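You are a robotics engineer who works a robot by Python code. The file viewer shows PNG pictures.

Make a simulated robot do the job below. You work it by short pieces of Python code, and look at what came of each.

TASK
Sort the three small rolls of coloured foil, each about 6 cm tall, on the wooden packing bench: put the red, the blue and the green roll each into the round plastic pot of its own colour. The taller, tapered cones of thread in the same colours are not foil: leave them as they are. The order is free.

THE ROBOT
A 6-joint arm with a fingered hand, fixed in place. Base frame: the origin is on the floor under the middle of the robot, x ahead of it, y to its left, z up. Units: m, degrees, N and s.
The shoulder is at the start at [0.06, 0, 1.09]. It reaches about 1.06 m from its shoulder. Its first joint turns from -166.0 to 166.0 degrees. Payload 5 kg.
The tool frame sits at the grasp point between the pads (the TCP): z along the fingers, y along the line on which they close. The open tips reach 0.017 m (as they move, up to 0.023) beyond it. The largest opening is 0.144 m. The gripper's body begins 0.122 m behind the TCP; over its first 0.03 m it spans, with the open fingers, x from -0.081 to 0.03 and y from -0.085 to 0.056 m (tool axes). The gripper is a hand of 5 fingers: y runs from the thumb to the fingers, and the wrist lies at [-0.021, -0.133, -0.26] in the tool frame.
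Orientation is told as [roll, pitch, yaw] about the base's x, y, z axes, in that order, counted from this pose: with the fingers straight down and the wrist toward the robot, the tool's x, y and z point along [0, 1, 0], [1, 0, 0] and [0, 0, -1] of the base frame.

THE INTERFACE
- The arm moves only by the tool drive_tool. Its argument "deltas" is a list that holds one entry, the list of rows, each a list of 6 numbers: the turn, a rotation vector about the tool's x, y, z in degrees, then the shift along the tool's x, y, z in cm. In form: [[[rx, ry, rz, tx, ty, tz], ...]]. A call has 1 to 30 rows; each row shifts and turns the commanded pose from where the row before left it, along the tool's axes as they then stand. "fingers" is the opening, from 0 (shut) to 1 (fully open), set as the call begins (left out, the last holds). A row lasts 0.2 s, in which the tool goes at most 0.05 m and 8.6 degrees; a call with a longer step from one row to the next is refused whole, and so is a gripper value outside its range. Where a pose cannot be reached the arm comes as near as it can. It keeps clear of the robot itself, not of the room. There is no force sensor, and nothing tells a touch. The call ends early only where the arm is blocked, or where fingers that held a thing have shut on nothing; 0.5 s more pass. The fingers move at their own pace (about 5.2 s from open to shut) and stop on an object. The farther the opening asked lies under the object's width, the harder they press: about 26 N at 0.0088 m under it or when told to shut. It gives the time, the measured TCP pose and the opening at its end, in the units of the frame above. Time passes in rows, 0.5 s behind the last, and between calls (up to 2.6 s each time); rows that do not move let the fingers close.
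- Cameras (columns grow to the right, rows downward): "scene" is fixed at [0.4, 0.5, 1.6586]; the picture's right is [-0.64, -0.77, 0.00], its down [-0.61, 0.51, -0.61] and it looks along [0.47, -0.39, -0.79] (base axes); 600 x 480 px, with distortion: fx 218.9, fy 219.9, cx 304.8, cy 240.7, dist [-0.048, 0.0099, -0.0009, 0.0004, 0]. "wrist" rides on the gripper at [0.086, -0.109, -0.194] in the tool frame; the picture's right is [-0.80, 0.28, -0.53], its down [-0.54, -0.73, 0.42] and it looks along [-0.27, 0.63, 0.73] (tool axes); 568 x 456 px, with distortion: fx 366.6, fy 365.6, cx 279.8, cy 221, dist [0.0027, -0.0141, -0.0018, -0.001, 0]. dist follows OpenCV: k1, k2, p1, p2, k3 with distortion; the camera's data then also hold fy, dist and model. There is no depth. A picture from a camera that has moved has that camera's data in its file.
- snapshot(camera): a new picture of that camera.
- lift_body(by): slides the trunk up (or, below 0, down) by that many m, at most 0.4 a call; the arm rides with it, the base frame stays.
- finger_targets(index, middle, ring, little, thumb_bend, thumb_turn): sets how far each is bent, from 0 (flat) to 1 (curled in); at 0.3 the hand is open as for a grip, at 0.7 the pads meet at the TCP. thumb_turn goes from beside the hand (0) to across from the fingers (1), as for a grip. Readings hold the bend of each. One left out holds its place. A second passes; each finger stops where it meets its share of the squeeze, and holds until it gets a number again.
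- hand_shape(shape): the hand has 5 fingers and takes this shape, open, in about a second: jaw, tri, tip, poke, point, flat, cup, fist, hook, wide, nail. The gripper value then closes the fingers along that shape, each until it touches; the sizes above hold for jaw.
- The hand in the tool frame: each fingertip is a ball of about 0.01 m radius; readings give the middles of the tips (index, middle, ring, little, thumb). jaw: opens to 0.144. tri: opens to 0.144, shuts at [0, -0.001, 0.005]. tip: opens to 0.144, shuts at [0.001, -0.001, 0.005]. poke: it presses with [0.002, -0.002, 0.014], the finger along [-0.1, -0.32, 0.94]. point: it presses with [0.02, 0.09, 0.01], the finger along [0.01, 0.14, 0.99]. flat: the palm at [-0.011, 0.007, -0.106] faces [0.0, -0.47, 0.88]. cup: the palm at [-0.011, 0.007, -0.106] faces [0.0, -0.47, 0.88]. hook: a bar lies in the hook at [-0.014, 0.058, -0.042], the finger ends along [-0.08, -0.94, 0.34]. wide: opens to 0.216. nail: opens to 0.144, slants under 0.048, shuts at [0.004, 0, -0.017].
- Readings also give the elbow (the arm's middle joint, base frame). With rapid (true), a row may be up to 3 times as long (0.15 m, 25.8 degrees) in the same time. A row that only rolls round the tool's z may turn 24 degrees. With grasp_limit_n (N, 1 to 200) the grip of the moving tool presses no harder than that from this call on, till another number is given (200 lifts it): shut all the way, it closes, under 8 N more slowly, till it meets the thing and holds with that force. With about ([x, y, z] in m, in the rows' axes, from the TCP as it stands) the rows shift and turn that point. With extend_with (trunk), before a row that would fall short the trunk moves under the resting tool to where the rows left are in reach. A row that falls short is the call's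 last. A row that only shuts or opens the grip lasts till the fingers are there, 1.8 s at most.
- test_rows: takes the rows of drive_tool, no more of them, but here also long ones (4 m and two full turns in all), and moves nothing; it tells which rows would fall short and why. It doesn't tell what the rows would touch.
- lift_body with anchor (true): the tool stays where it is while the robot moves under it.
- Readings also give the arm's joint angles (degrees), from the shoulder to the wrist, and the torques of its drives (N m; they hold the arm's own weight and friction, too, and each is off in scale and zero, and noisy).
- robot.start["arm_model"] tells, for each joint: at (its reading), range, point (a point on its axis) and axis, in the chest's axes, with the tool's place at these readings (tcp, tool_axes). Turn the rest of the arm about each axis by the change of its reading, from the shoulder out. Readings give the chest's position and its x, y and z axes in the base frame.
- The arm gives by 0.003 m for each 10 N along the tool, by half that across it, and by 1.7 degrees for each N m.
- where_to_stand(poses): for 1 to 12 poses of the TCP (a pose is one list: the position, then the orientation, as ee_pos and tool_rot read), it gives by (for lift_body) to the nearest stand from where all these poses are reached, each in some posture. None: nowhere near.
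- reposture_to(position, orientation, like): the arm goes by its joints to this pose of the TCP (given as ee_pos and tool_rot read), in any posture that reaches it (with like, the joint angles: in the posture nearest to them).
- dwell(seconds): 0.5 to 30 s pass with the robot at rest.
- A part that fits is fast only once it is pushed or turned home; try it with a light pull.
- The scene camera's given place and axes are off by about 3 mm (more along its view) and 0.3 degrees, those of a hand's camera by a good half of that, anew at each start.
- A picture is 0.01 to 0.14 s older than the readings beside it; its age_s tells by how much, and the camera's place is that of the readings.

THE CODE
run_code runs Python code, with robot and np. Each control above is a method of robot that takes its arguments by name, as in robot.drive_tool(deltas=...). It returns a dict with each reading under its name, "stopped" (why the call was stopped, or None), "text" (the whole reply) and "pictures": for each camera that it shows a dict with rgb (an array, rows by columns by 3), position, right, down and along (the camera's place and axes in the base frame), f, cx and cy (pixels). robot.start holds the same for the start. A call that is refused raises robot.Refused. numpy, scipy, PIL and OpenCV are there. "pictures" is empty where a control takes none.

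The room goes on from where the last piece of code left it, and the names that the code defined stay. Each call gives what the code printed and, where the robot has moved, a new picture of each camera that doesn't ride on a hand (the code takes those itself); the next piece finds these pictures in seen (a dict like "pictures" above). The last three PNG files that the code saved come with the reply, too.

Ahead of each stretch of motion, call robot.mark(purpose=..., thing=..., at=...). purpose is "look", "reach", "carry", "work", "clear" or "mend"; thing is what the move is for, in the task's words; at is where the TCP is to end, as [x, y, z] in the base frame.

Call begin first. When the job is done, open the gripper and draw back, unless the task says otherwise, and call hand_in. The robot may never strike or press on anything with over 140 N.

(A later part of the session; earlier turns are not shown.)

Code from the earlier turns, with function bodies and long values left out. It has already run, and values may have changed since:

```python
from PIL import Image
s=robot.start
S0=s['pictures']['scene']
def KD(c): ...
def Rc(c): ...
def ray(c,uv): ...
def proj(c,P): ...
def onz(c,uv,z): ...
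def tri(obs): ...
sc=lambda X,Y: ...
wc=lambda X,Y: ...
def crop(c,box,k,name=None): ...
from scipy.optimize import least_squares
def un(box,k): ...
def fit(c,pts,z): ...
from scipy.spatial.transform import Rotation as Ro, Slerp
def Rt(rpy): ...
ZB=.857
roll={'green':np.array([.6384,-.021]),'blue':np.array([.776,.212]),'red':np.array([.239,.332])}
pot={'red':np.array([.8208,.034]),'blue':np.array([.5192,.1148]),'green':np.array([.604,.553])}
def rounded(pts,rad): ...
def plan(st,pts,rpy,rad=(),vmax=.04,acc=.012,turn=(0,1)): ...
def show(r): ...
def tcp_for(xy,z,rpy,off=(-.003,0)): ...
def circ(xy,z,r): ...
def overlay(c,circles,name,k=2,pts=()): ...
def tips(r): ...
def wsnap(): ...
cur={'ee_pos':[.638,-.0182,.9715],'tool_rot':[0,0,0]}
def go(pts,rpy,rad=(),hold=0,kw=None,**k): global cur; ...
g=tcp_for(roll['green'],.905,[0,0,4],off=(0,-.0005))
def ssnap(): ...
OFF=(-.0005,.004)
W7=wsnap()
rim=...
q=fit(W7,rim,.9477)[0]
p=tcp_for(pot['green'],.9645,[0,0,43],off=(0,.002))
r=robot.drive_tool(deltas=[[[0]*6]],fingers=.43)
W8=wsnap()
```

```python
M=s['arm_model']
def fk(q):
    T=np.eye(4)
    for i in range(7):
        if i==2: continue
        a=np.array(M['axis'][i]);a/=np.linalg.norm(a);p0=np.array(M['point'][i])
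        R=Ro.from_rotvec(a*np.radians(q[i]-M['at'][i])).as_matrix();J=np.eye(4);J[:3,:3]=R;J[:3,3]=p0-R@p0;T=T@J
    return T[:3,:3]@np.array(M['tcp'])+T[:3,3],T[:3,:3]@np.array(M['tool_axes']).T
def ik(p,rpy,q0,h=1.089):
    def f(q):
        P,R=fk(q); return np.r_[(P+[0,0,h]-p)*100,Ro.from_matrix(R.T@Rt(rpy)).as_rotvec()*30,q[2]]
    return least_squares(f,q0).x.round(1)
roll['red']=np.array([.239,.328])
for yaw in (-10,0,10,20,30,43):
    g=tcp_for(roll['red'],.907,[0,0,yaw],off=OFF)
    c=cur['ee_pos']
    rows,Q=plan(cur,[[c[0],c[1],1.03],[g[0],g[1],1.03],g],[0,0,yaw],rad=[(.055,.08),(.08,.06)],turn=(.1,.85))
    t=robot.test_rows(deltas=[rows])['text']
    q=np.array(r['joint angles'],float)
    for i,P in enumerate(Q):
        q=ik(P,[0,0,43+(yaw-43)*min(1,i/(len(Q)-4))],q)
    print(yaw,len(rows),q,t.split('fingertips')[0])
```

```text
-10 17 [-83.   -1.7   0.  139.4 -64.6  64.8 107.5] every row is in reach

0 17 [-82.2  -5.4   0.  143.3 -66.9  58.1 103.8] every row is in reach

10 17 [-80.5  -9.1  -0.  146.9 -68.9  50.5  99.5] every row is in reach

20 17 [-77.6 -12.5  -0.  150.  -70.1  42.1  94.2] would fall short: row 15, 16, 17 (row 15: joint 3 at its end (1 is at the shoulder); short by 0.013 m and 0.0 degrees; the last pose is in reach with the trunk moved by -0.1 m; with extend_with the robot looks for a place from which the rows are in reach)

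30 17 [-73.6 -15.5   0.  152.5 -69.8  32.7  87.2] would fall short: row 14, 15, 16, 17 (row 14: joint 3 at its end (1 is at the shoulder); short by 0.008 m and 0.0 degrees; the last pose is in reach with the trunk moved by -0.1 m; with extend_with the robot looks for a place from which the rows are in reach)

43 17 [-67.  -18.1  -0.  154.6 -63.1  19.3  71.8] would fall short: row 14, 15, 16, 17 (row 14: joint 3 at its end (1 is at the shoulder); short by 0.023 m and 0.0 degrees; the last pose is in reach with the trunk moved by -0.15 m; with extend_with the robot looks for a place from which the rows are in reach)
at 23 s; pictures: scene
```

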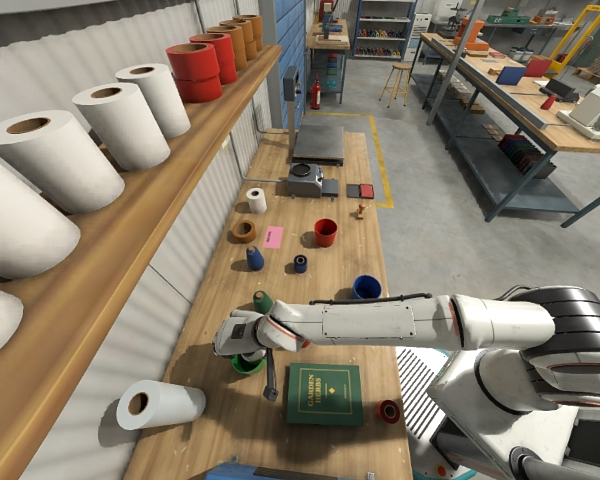

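```python
Y=[0,0,-5]
g=tcp_for(roll['red'],.906,Y,off=OFF); c=cur['ee_pos']
robot.mark(purpose='reach',thing='red roll of foil',at=g)
r=go([[c[0],c[1],1.03],[g[0],g[1],1.03],[g[0],g[1],.955]],Y,rad=[(.055,.08),(.08,.06)],turn=(.1,.9),acc=.01,vmax=.036,kw=dict(fingers=.54))
W9=wsnap(); overlay(W9,[circ(roll['red'],.9163,.027),circ(roll['red'],ZB,.027)],'w.png')
crop(W9,(160,220,340,420),5,'a.png')
print('tcp from cam',W9['position']-Rt(r['tool_rot'])@np.array([.086,-.109,-.194]))
```

```text
stopped None
t 27.9
ee_pos [0.2356, 0.3282, 0.9521]
tool_rot [-0.3, -0.2, -4.8]
width 0.079
bend [0.48, 0.48, 0.95, 0.96, 0.48, 1.0]
fingertips [[0.0127, 0.0489, 0.0058], [-0.0118, 0.0487, 0.0055], [-0.0357, -0.0096, -0.0787], [-0.0516, -0.0122, -0.0884], [0.0003, -0.0508, 0.0038]]
joint angles [-82.9, -9.5, 0.0, 139.2, -63.9, 68.5, 96.1]
joint torques [-1.7, -9.41, -0.42, -12.19, -2.14, 0.26, -0.26]
elbow [0.0588, -0.0204, 1.4447]
chest position [-0.0006, 0.001, 1.0899]
rows 18 err [ 0.0005 -0.0006 -0.0029]
tcp from cam [0.2346091  0.32971321 0.95313461]
at 28 s; pictures: scene, w.png, a.png
```

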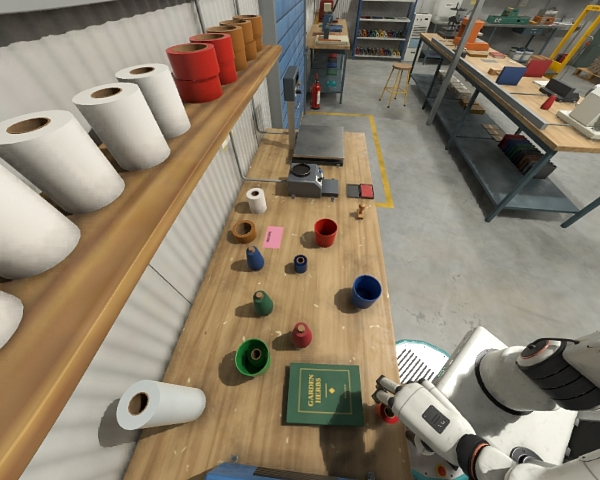

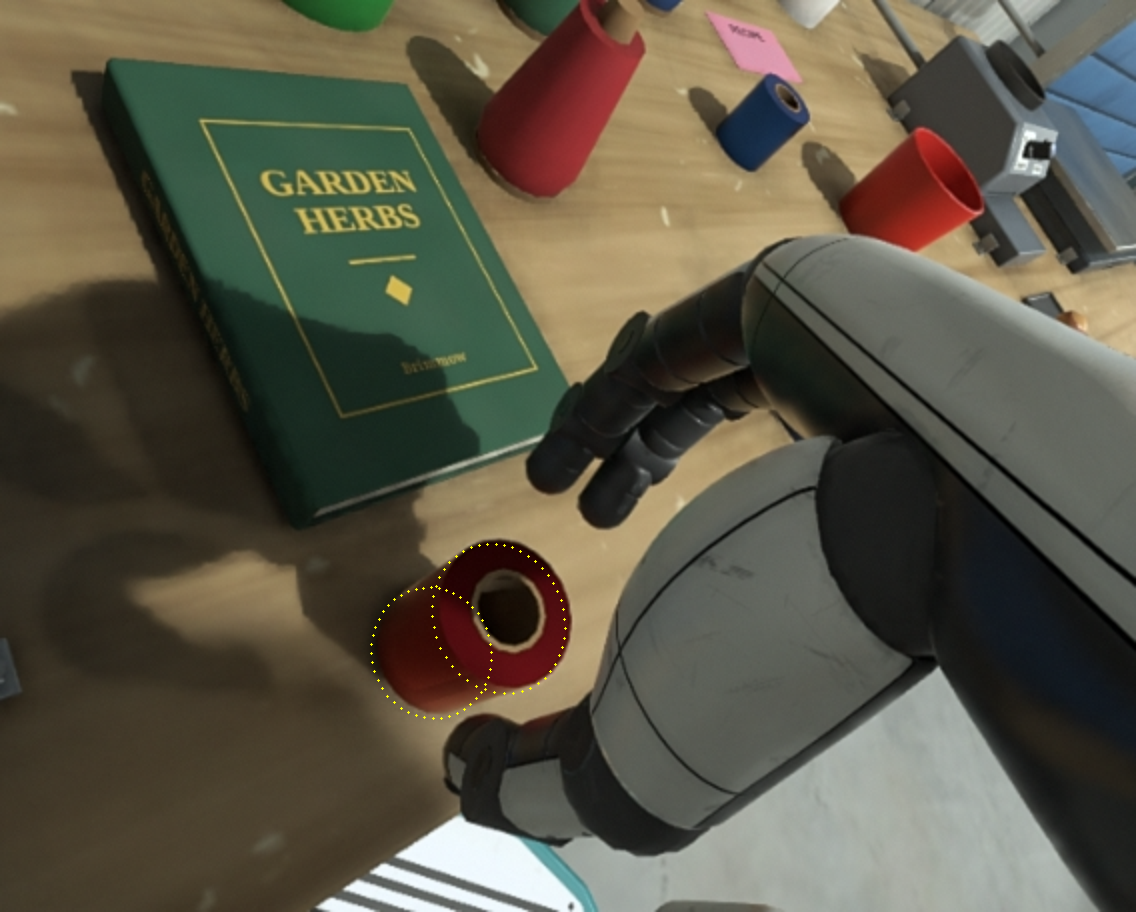

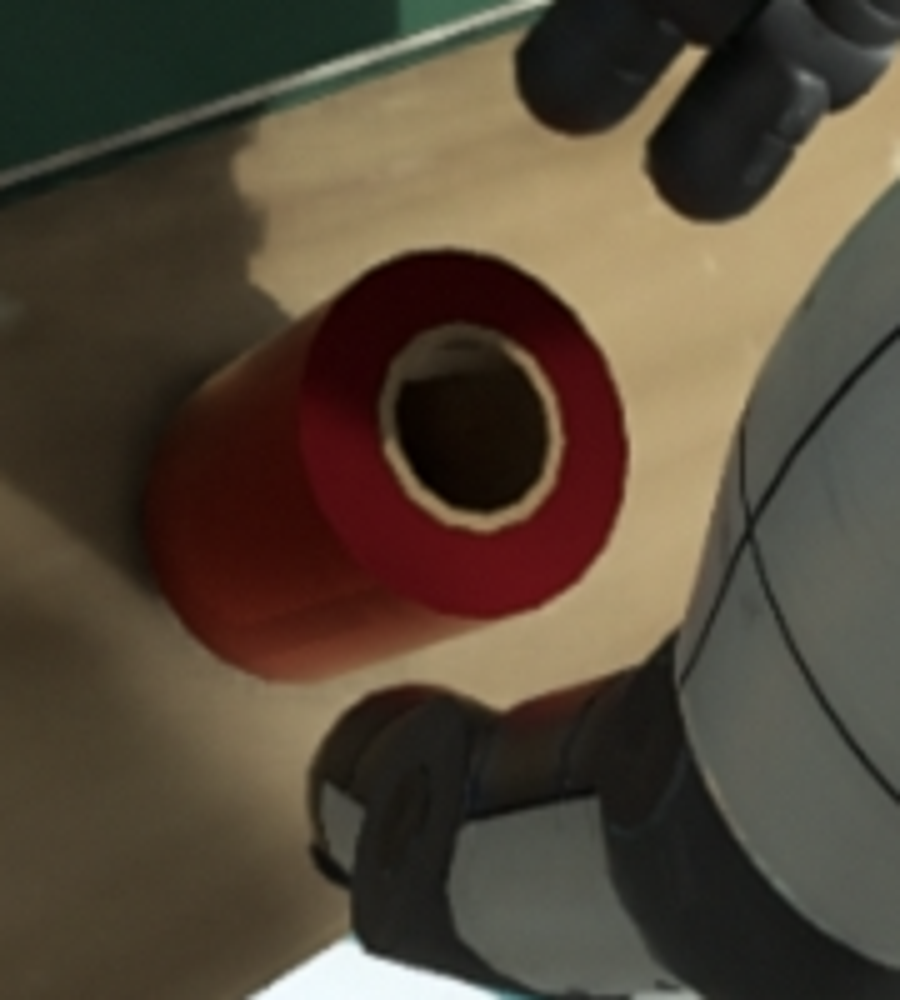

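```python
S3=seen['scene']
a=crop(S0,(220,325,285,390),10); b=crop(S3,(220,325,285,390),10)
im=Image.new('RGB',(1300,650)); im.paste(a,(0,0)); im.paste(b,(650,0)); im.save('a.png')
C=un((160,220),5)
top=[C(*p) for p in [(300,400),(322,315),(375,265),(445,247),(525,275),(595,345),(628,450),(605,545),(550,603),(485,619),(400,592),(330,510)]]
for z in (.913,.9163,.919): print(z,fit(W9,top,z))
print('base',fit(W9,[C(*p) for p in [(165,425),(143,500),(160,580),(215,650),(290,684)]],ZB))
```

```text
0.913 (array([0.2436, 0.3247, 0.0274]), np.float64(0.0008))
0.9163 (array([0.242 , 0.3261, 0.027 ]), np.float64(0.0008))
0.919 (array([0.2407, 0.3273, 0.0267]), np.float64(0.0008))
base (array([0.2434, 0.3254, 0.0284]), np.float64(0.0003))
at 28 s; pictures: a.png
```

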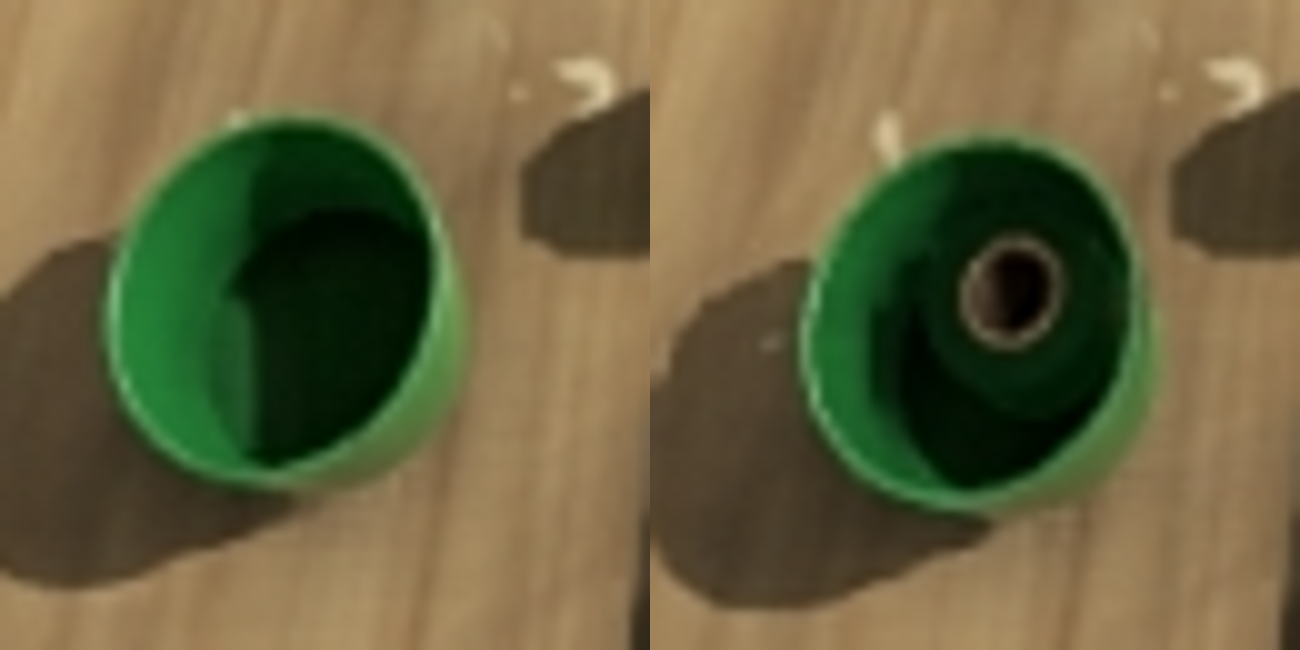

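```python
G=un((220,325),10); print('pot shift',onz(S3,G(972-650,322),.9477)-onz(S0,G(274,300),.9477))
roll['red']=np.array([.2416,.3266]); cur['ee_pos']=[.235,.3292,.953]
g=tcp_for(roll['red'],.905,Y,off=(-.0005,.003))
robot.mark(purpose='reach',thing='red roll of foil',at=g)
r=go([g],Y,acc=.008,kw=dict(fingers=.48))
r=robot.drive_tool(deltas=[[[0]*6]],fingers=.31,grasp_limit_n=5); show(r)
W10=wsnap(); crop(W10,(180,180,380,430),5,'w.png')
```

```text
pot shift [-0.01410179 -0.00791406  0.        ]
stopped None
t 29.3
ee_pos [0.2385, 0.3265, 0.9047]
tool_rot [-0.5, -0.1, -4.8]
width 0.0691
bend [0.51, 0.51, 0.95, 0.96, 0.5, 1.0]
fingertips [[0.0113, 0.0445, 0.0063], [-0.0122, 0.0447, 0.0054], [-0.0357, -0.0096, -0.0787], [-0.0516, -0.0122, -0.0884], [0.0005, -0.0466, 0.0049]]
joint angles [-82.2, -3.6, 0.0, 141.7, -66.2, 61.1, 105.6]
joint torques [-1.76, -11.53, -0.46, -10.61, -1.91, 0.63, -0.22]
elbow [0.0633, 0.0179, 1.4434]
chest position [-0.0006, 0.0011, 1.0899]
rows 5 err [-0.0002 -0.0009 -0.0003]
stopped None
t 30.8
ee_pos [0.2385, 0.3261, 0.9052]
tool_rot [-0.4, -0.2, -4.6]
width 0.0491
bend [0.57, 0.56, 0.98, 0.99, 0.57, 1.0]
fingertips [[0.0115, 0.0335, 0.0049], [-0.0118, 0.0348, 0.0055], [-0.0345, -0.0101, -0.0852], [-0.0516, -0.0099, -0.0946], [-0.0005, -0.0343, 0.0039]]
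joint angles [-82.3, -3.7, 0.0, 141.8, -66.2, 61.2, 105.6]
joint torques [-1.87, -11.33, -0.44, -10.93, -1.92, 0.72, -0.24]
elbow [0.0628, 0.0142, 1.4467]
chest position [-0.0006, 0.0011, 1.0899]
at 31 s; pictures: scene, w.png
```

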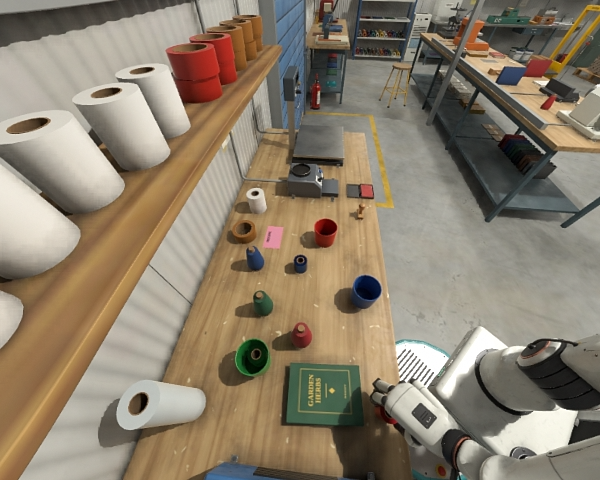

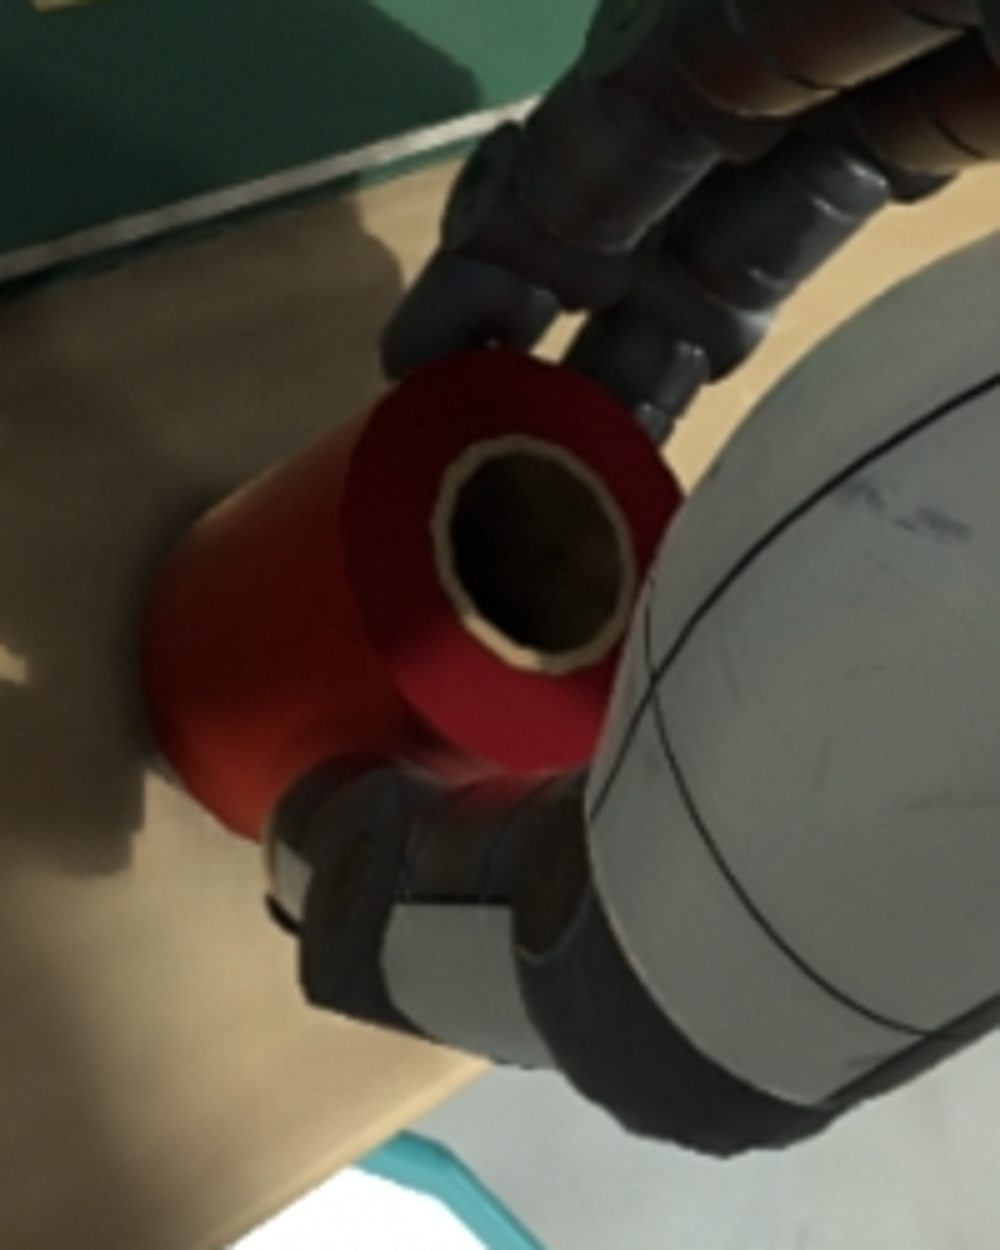

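```python
Y=[0,0,3]
p=tcp_for(pot['red'],1.015,Y,off=(0,.001))
robot.mark(purpose='carry',thing='red roll of foil',at=[p[0],p[1],.97])
r=go([[g[0],g[1],1.05],[p[0],p[1],1.05],p],Y,rad=[(.10,.12),(.08,.035)],vmax=.038,acc=.008,turn=(.15,1))
W11=wsnap(); overlay(W11,[circ(pot['red'],.9477,.05)],'w.png')
print('tcp from cam',W11['position']-Rt(r['tool_rot'])@np.array([.086,-.109,-.194]),cur)
```

```text
stopped None
t 37.0
ee_pos [0.8183, 0.0321, 1.015]
tool_rot [0.1, 0.1, 3.3]
width 0.0492
bend [0.57, 0.56, 1.0, 1.0, 0.56, 1.0]
fingertips [[0.0115, 0.0335, 0.0049], [-0.0118, 0.0348, 0.0055], [-0.0362, -0.0068, -0.091], [-0.0517, -0.009, -0.0985], [-0.001, -0.0335, 0.0041]]
joint angles [-0.2, 32.5, 0.0, 75.5, -7.2, 40.7, -15.6]
joint torques [-2.57, -33.95, -0.38, -16.75, -0.17, -1.87, -0.17]
elbow [0.2827, -0.0012, 1.3654]
chest position [0.0018, -0.0002, 1.0886]
rows 25 err [-0.0012 -0.0003  0.    ]
tcp from cam [0.81901181 0.03233573 1.01506025] {'ee_pos': [np.float64(0.8195013704652454), np.float64(0.032447664043757055), np.float64(1.015)], 'tool_rot': [0, 0, 3]}
at 37 s; pictures: scene, w.png
```

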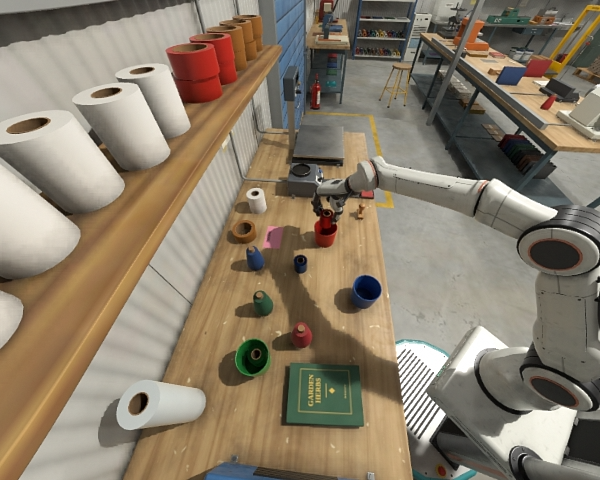

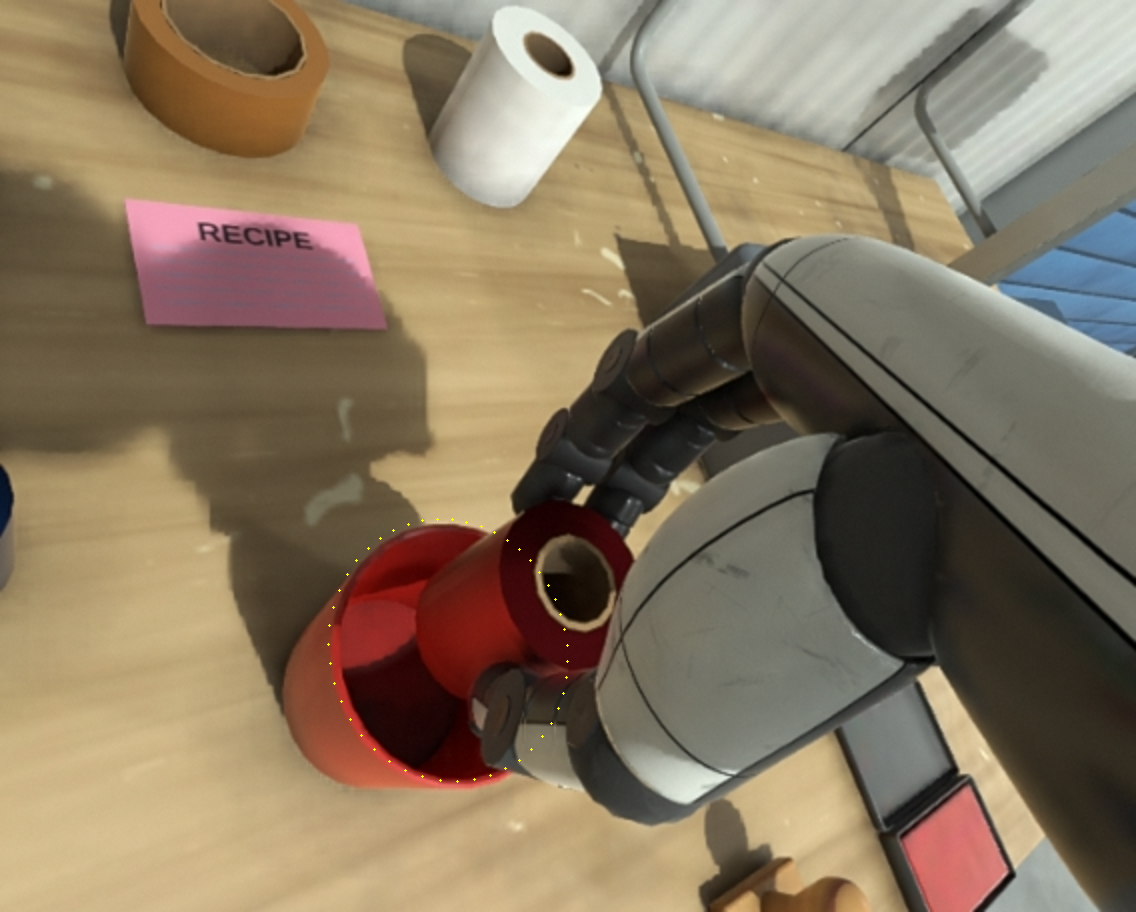

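```python
pot['red']=np.array([.8195,.031])
p=tcp_for(pot['red'],.9685,Y,off=(0,0))
r=go([p],Y,acc=.008)
robot.mark(purpose='clear',thing='red roll of foil',at=p)
r=robot.drive_tool(deltas=[[[0]*6]],fingers=.405); show(r)
W12=wsnap(); overlay(W12,[circ(pot['red'],.9477,.05)],'w.png')
```

```text
stopped None
t 38.3
ee_pos [0.8189, 0.0316, 0.9688]
tool_rot [0.1, 0.1, 3.3]
width 0.0493
bend [0.57, 0.56, 1.0, 1.0, 0.56, 1.0]
fingertips [[0.0115, 0.0335, 0.0049], [-0.0118, 0.0348, 0.0055], [-0.0362, -0.0068, -0.091], [-0.0517, -0.009, -0.0985], [0.0003, -0.034, 0.0037]]
joint angles [-0.1, 34.7, 0.0, 78.6, -4.8, 34.5, -14.7]
joint torques [-1.69, -32.8, -0.4, -16.3, -0.19, -1.79, -0.25]
elbow [0.2911, 0.0002, 1.3612]
chest position [0.0019, -0.0002, 1.0886]
rows 4 err [-0.0006  0.0006  0.0003]
stopped None
t 39.8
ee_pos [0.8189, 0.0315, 0.9691]
tool_rot [0.1, 0.1, 3.3]
width 0.0582
bend [0.54, 0.54, 0.96, 0.97, 0.54, 1.0]
fingertips [[0.0132, 0.0394, 0.0058], [-0.0117, 0.0398, 0.0061], [-0.0369, -0.0088, -0.0822], [-0.0522, -0.0109, -0.0892], [-0.0001, -0.0398, 0.0049]]
joint angles [-0.1, 34.8, 0.0, 78.6, -4.9, 34.6, -14.7]
joint torques [-1.99, -32.47, -0.44, -15.86, -0.14, -1.82, -0.22]
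elbow [0.2911, 0.0002, 1.3612]
chest position [0.0018, -0.0002, 1.0886]
at 40 s; pictures: scene, w.png
```

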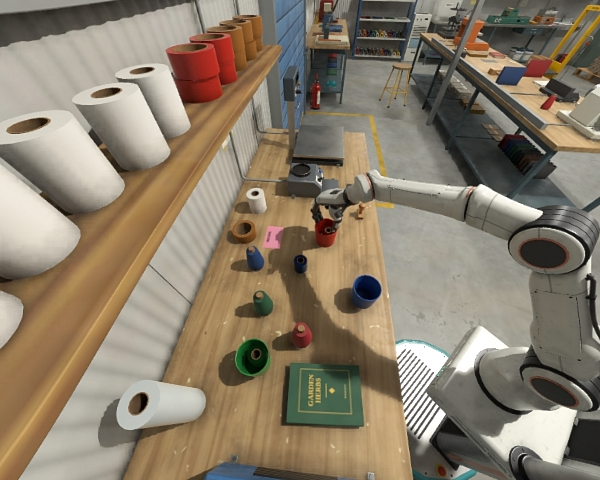

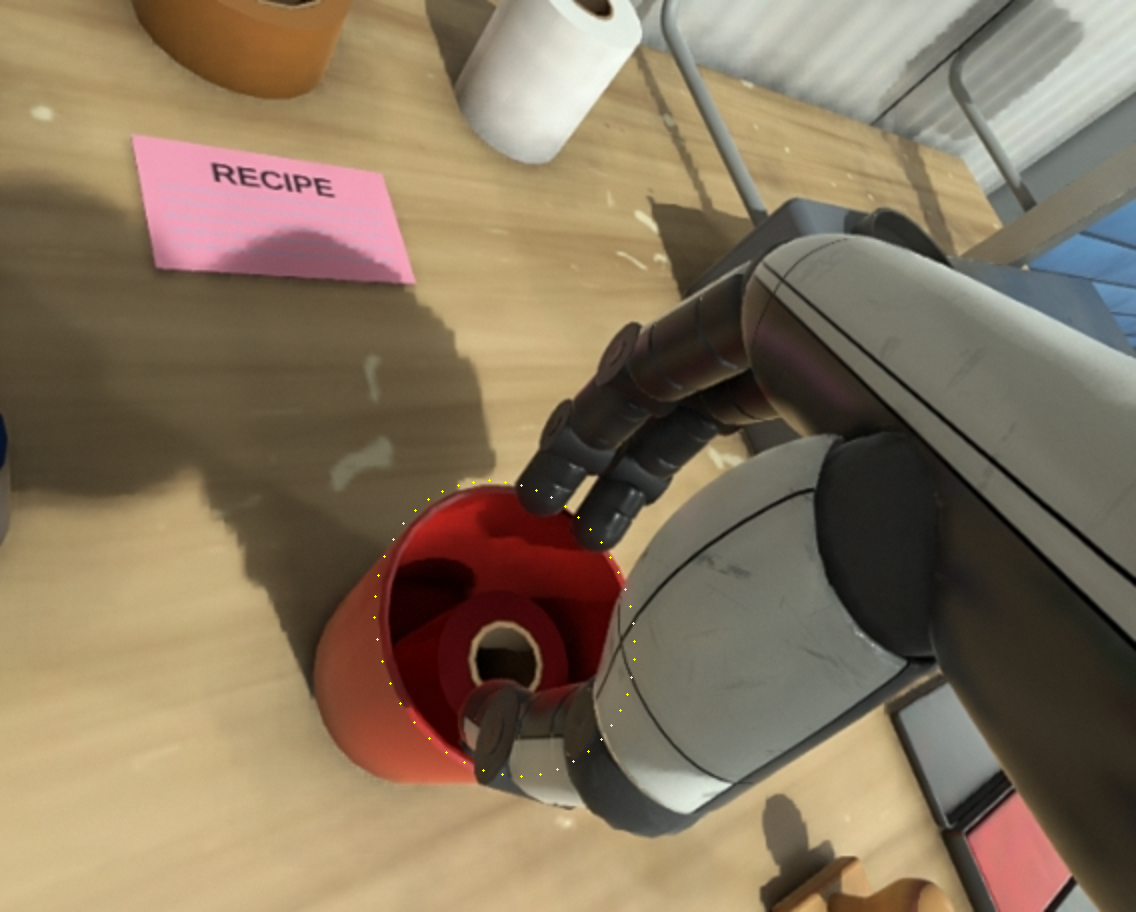

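```python
robot.mark(purpose='clear',thing='red roll of foil',at=[p[0],p[1],1.0])
r=go([[p[0],p[1],1.0]],Y,acc=.01)
Y=[0,0,15]
g=tcp_for(roll['blue']+[0,-.002],.905,Y,off=(-.0005,.003))
robot.mark(purpose='reach',thing='blue roll of foil',at=g)
r=go([[g[0],g[1],1.005],[g[0],g[1],.955]],Y,rad=[(.07,.045)],acc=.01,vmax=.036,kw=dict(fingers=.54))
W13=wsnap(); overlay(W13,[circ(roll['blue'],.9163,.027),circ(roll['blue'],ZB,.027)],'w.png')
crop(W13,(160,220,340,420),5,'a.png')
print('tcp from cam',W13['position']-Rt(r['tool_rot'])@np.array([.086,-.109,-.194]),cur)
```

```text
stopped None
t 41.0
ee_pos [0.8197, 0.0321, 1.0009]
tool_rot [0.1, 0.1, 3.3]
width 0.0585
bend [0.54, 0.54, 0.95, 0.96, 0.54, 1.0]
fingertips [[0.0132, 0.0394, 0.0058], [-0.0117, 0.0398, 0.0061], [-0.0346, -0.0094, -0.0777], [-0.0519, -0.0126, -0.088], [-0.0001, -0.0398, 0.0049]]
joint angles [-0.2, 33.3, 0.0, 76.3, -6.6, 38.9, -15.2]
joint torques [-1.69, -31.74, -0.34, -16.31, -0.07, -1.74, -0.26]
elbow [0.288, 0.0006, 1.3635]
chest position [0.0018, -0.0002, 1.0886]
rows 3 err [0.0002 0.0011 0.0009]
stopped None
t 43.8
ee_pos [0.7716, 0.2086, 0.9558]
tool_rot [-0.1, 0.0, 14.8]
width 0.0755
bend [0.49, 0.48, 0.95, 0.96, 0.5, 1.0]
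fingertips [[0.0132, 0.0482, 0.0053], [-0.0116, 0.0484, 0.0057], [-0.0346, -0.0094, -0.0777], [-0.0519, -0.0126, -0.088], [0.0, -0.0494, 0.0045]]
joint angles [-14.6, 32.4, 0.0, 84.4, -7.4, 30.4, -8.2]
joint torques [-2.03, -31.67, -0.46, -15.89, -0.17, -1.8, -0.27]
elbow [0.2738, 0.0567, 1.3678]
chest position [0.0016, 0.0003, 1.0886]
rows 9 err [-0.0011 -0.0006  0.0008]
tcp from cam [0.77303854 0.20836954 0.95615039] {'ee_pos': [np.float64(0.7726728129985815), np.float64(0.20920650577783698), np.float64(0.955)], 'tool_rot': [0, 0, 15]}
at 44 s; pictures: scene, w.png, a.png
```

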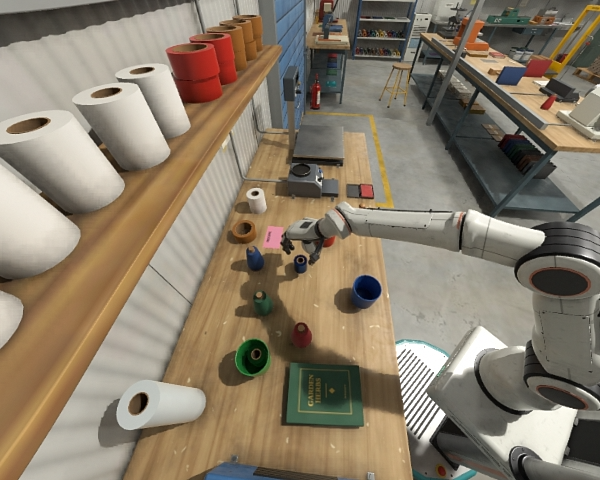

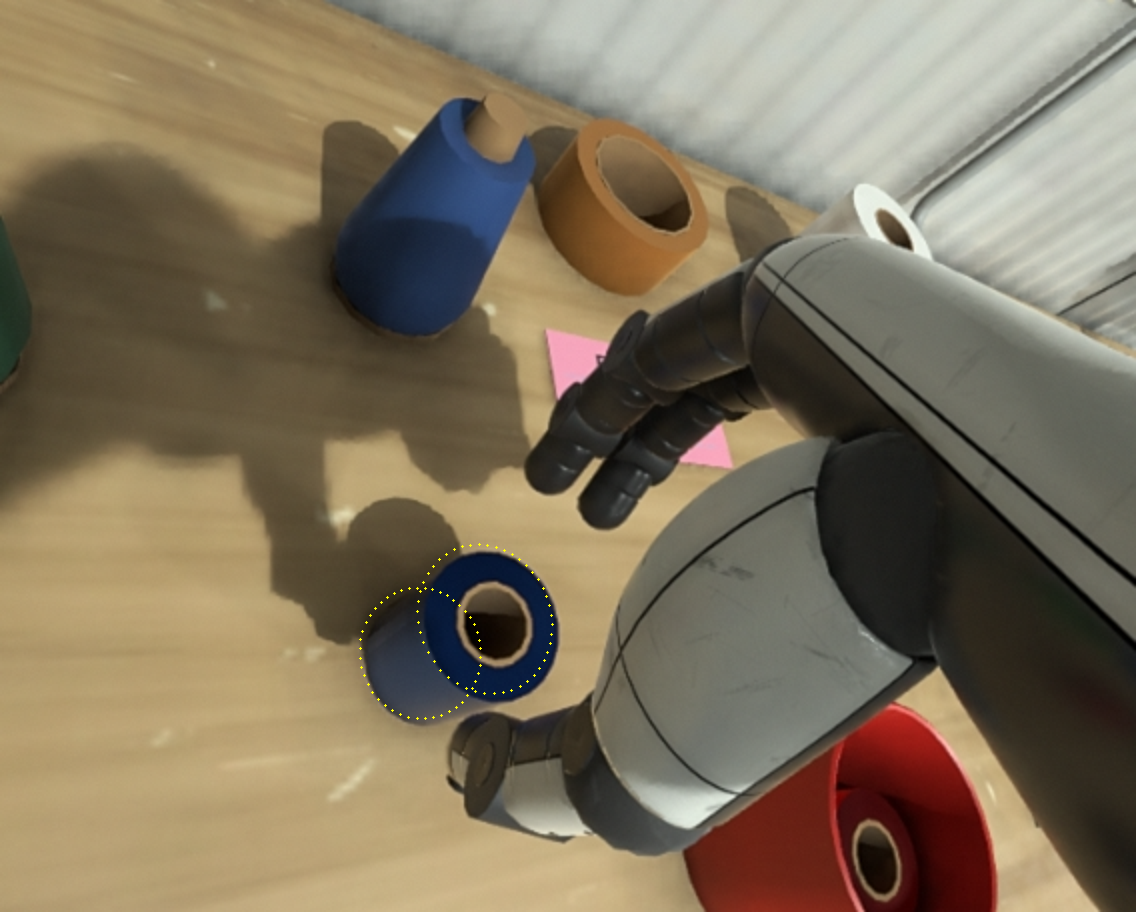

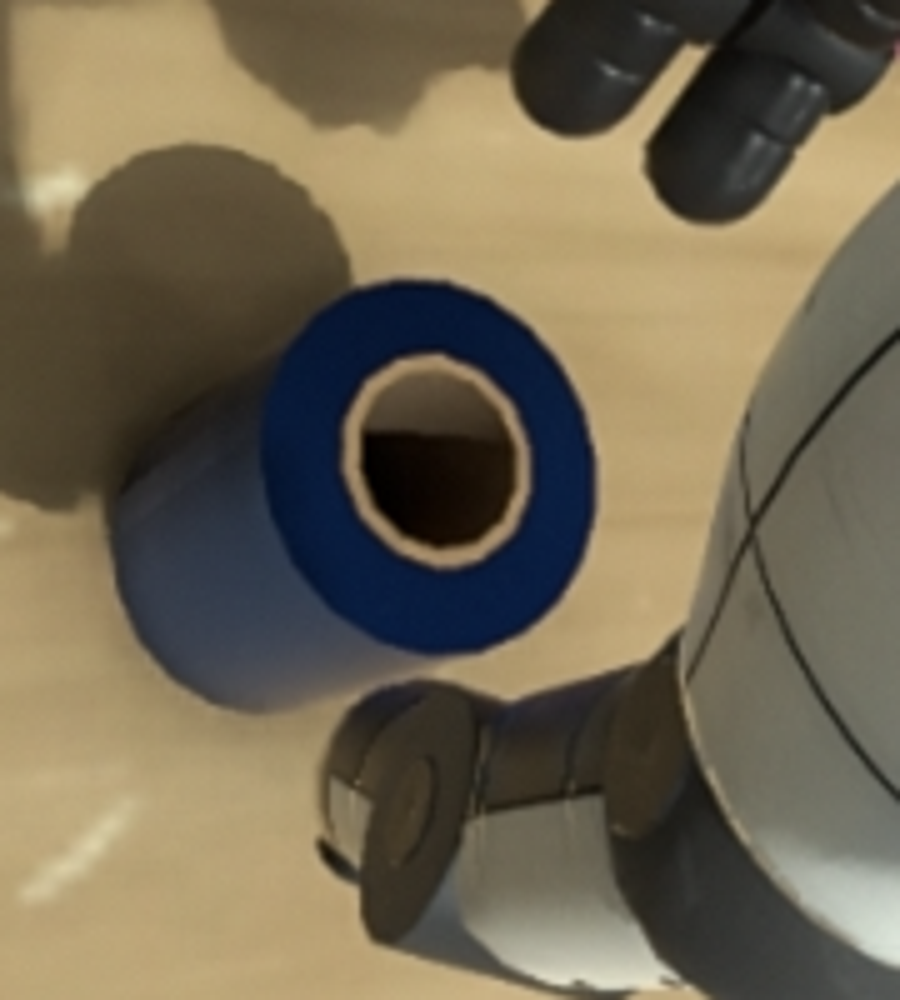

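```python
top=[C(*p) for p in [(261,440),(280,355),(335,298),(410,279),(490,300),(560,370),(597,480),(575,572),(520,633),(450,655),(365,630),(292,550)]]
q=fit(W13,top,.917); print(q)
assert np.linalg.norm(q[0][:2]-roll['blue'])<.006
roll['blue']=q[0][:2]; cur['ee_pos']=[.7727,.2086,.9558]
g=tcp_for(roll['blue'],.905,Y,off=(-.0005,.003))
r=go([g],Y,acc=.008,kw=dict(fingers=.48))
r=robot.drive_tool(deltas=[[[0]*6]],fingers=.31,grasp_limit_n=5); show(r)
W14=wsnap(); crop(W14,(180,180,380,430),5,'w.png')
for yaw in (8,12,15): print(yaw,[ik(np.array([*pot['blue'],z]),[0,0,yaw],r['joint angles']) for z in (1.04,.968)])
```

```text
(array([0.775 , 0.2082, 0.027 ]), np.float64(0.0006))
stopped None
t 45.1
ee_pos [0.772, 0.2067, 0.9046]
tool_rot [-0.1, 0.1, 14.8]
width 0.0696
bend [0.51, 0.51, 0.95, 0.96, 0.5, 1.0]
fingertips [[0.0121, 0.0439, 0.0043], [-0.0125, 0.0452, 0.0053], [-0.0355, -0.0099, -0.0789], [-0.0524, -0.0112, -0.0876], [0.0003, -0.0465, 0.0035]]
joint angles [-14.5, 35.8, 0.0, 86.6, -5.5, 24.0, -6.9]
joint torques [-1.68, -32.92, -0.39, -14.98, -0.18, -1.92, -0.27]
elbow [0.2918, 0.0586, 1.3542]
chest position [0.0018, 0.0003, 1.0886]
rows 5 err [ 0.     -0.0012 -0.0004]
stopped None
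t 46.8
ee_pos [0.7703, 0.2061, 0.9059]
tool_rot [-0.1, 0.0, 14.8]
width 0.0489
bend [0.57, 0.57, 0.98, 0.99, 0.56, 1.0]
fingertips [[0.012, 0.0329, 0.0059], [-0.0119, 0.0328, 0.0054], [-0.0346, -0.0097, -0.085], [-0.0518, -0.0103, -0.0941], [-0.0002, -0.0363, 0.0041]]
joint angles [-14.5, 35.7, 0.0, 86.7, -5.5, 23.9, -6.8]
joint torques [-2.01, -32.46, -0.39, -14.8, -0.24, -1.94, -0.18]
elbow [0.2918, 0.0586, 1.3542]
chest position [0.0017, 0.0003, 1.0886]
8 [array([-12.8, -14.1,   0. , 129.7, -14.4,  32.1,   1.2]), array([-12.8,  -8.2,   0. , 135.4, -15.2,  18.7,   9.2])]
12 [array([-11.2, -13.9,  -0. , 129.5,  -7.1,  31.8,  -9.6]), array([-11.2,  -8. ,   0. , 135.2,  -2.9,  18.3,  -6.8])]
15 [array([-10.1, -13.6,  -0. , 129.3,  -1.8,  32. , -17.8]), array([-10.1,  -7.8,  -0. , 135. ,   6. ,  18.7, -18.9])]
at 47 s; pictures: scene, w.png
```

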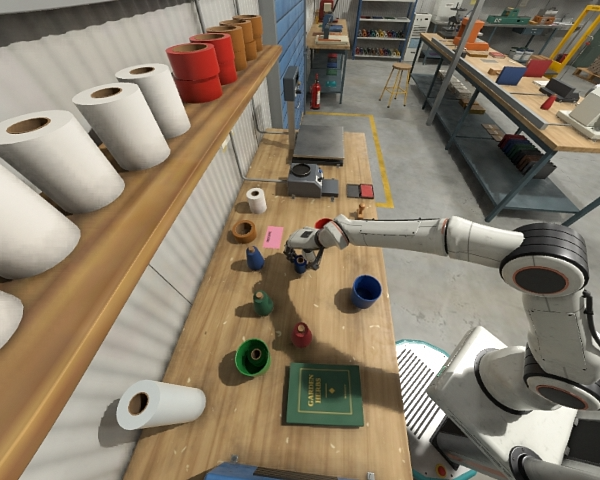

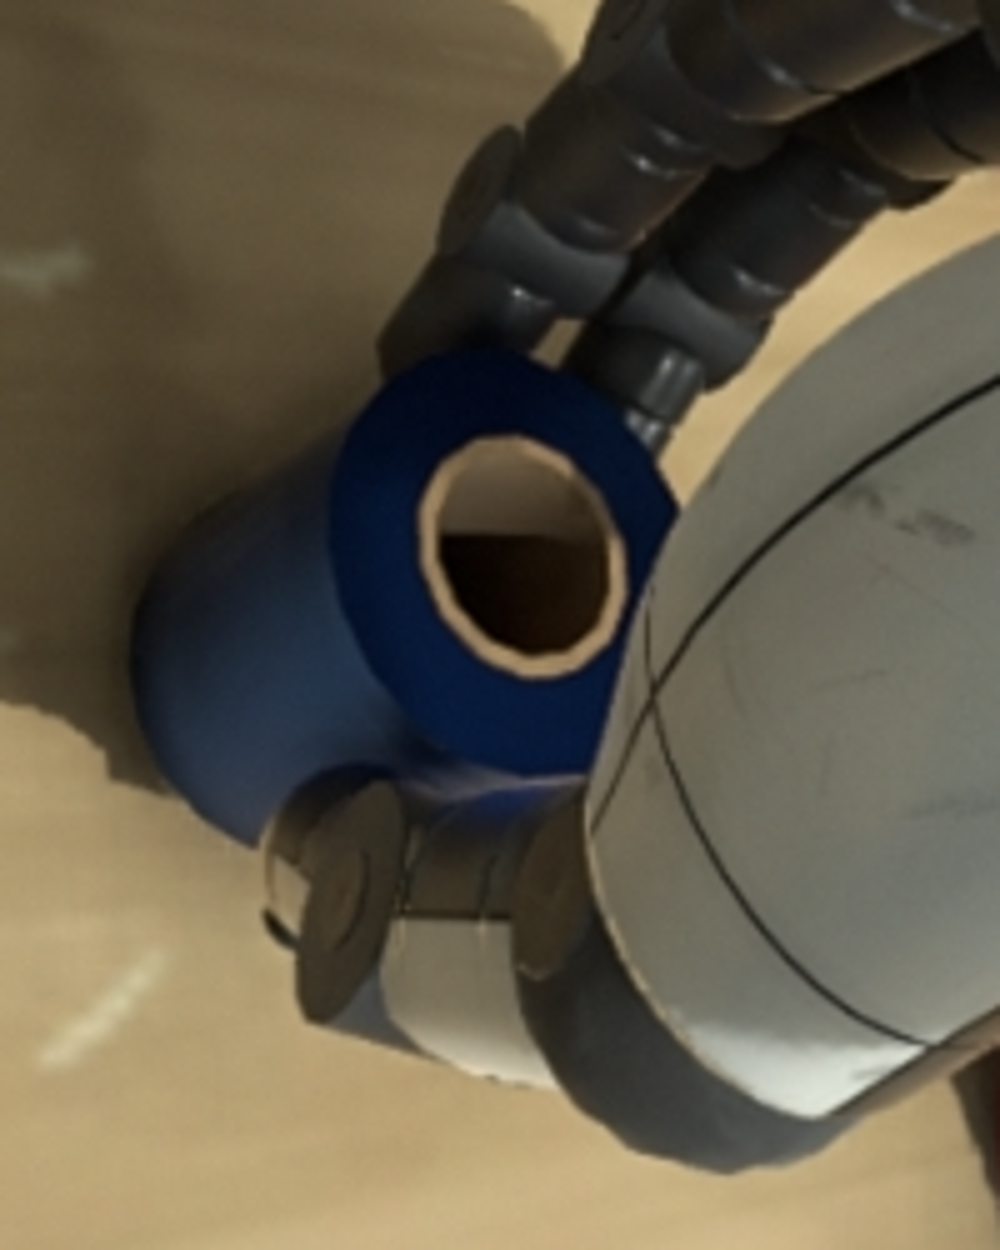

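```python
Y=[0,0,12]; pot['blue']=np.array([.5195,.111])
p=tcp_for(pot['blue'],1.018,Y,off=(0,0))
robot.mark(purpose='carry',thing='blue roll of foil',at=[p[0],p[1],.9685])
r=go([[g[0],g[1],1.04],[p[0],p[1],1.04],p],Y,rad=[(.10,.11),(.06,.022)],vmax=.038,acc=.008,turn=(.15,1))
W15=wsnap(); overlay(W15,[circ(pot['blue'],.9477,.05)],'w.png')
print('tcp from cam',W15['position']-Rt(r['tool_rot'])@np.array([.086,-.109,-.194]),cur)
```

```text
stopped None
t 50.9
ee_pos [0.5183, 0.1114, 1.0194]
tool_rot [-0.1, 0.1, 11.8]
width 0.0483
bend [0.57, 0.57, 1.0, 1.0, 0.56, 1.0]
fingertips [[0.012, 0.0329, 0.0059], [-0.0119, 0.0328, 0.0054], [-0.0351, -0.0074, -0.0911], [-0.0525, -0.0085, -0.0984], [-0.0002, -0.0363, 0.0041]]
joint angles [-10.8, -12.8, 0.0, 131.7, -5.6, 28.1, -9.5]
joint torques [-2.28, -12.38, -0.44, -16.29, -0.26, -2.05, -0.19]
elbow [0.0197, -0.0067, 1.4423]
chest position [0.0002, 0.0007, 1.0894]
rows 14 err [-0.0012  0.0004  0.0014]
tcp from cam [0.51762108 0.11260694 1.01866045] {'ee_pos': [np.float64(0.5195), np.float64(0.111), np.float64(1.018)], 'tool_rot': [0, 0, 12]}
at 51 s; pictures: scene, w.png
```

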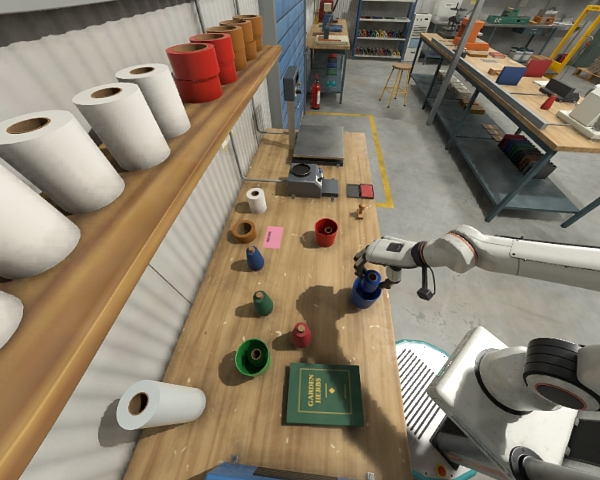

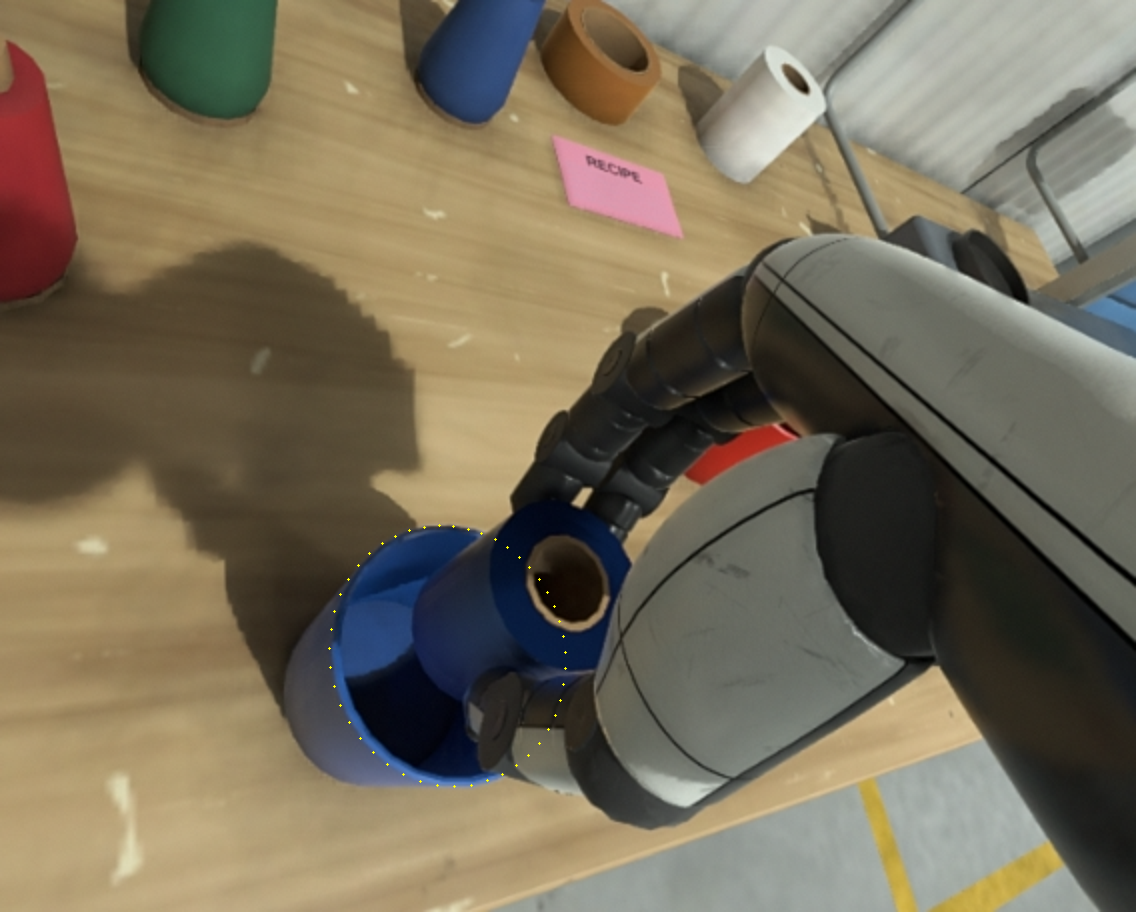

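```python
cur['ee_pos']=[.5183,.1118,1.0188]
p=tcp_for([.5197,.1103],.9685,Y,off=(0,0))
r=go([p],Y,acc=.008)
robot.mark(purpose='clear',thing='blue roll of foil',at=p)
r=robot.drive_tool(deltas=[[[0]*6]],fingers=.405); show(r)
W16=wsnap(); overlay(W16,[circ(pot['blue'],.9477,.05)],'w.png')
```

```text
stopped None
t 52.2
ee_pos [0.5208, 0.11, 0.968]
tool_rot [-0.1, 0.2, 11.8]
width 0.0483
bend [0.57, 0.57, 1.0, 1.0, 0.56, 1.0]
fingertips [[0.012, 0.0329, 0.0059], [-0.0119, 0.0328, 0.0054], [-0.0351, -0.0074, -0.0911], [-0.0525, -0.0085, -0.0984], [-0.0002, -0.0363, 0.0041]]
joint angles [-10.4, -8.0, 0.0, 135.1, -1.5, 18.6, -9.0]
joint torques [-1.82, -14.4, -0.36, -14.89, -0.14, -2.03, -0.18]
elbow [0.049, -0.0023, 1.4447]
chest position [0.0003, 0.0007, 1.0894]
rows 5 err [ 0.0011 -0.0003 -0.0005]
stopped None
t 53.7
ee_pos [0.5203, 0.1097, 0.9688]
tool_rot [-0.1, 0.1, 11.8]
width 0.0577
bend [0.53, 0.54, 0.96, 0.97, 0.54, 1.0]
fingertips [[0.0112, 0.0392, 0.0058], [-0.0112, 0.039, 0.0063], [-0.0343, -0.0109, -0.0812], [-0.0519, -0.0124, -0.0889], [0.0, -0.0401, 0.0039]]
joint angles [-10.4, -8.2, 0.0, 135.1, -1.6, 18.6, -8.9]
joint torques [-2.05, -12.93, -0.37, -14.53, -0.26, -1.87, -0.2]
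elbow [0.049, -0.0023, 1.4447]
chest position [0.0002, 0.0006, 1.0894]
at 54 s; pictures: scene, w.png
```

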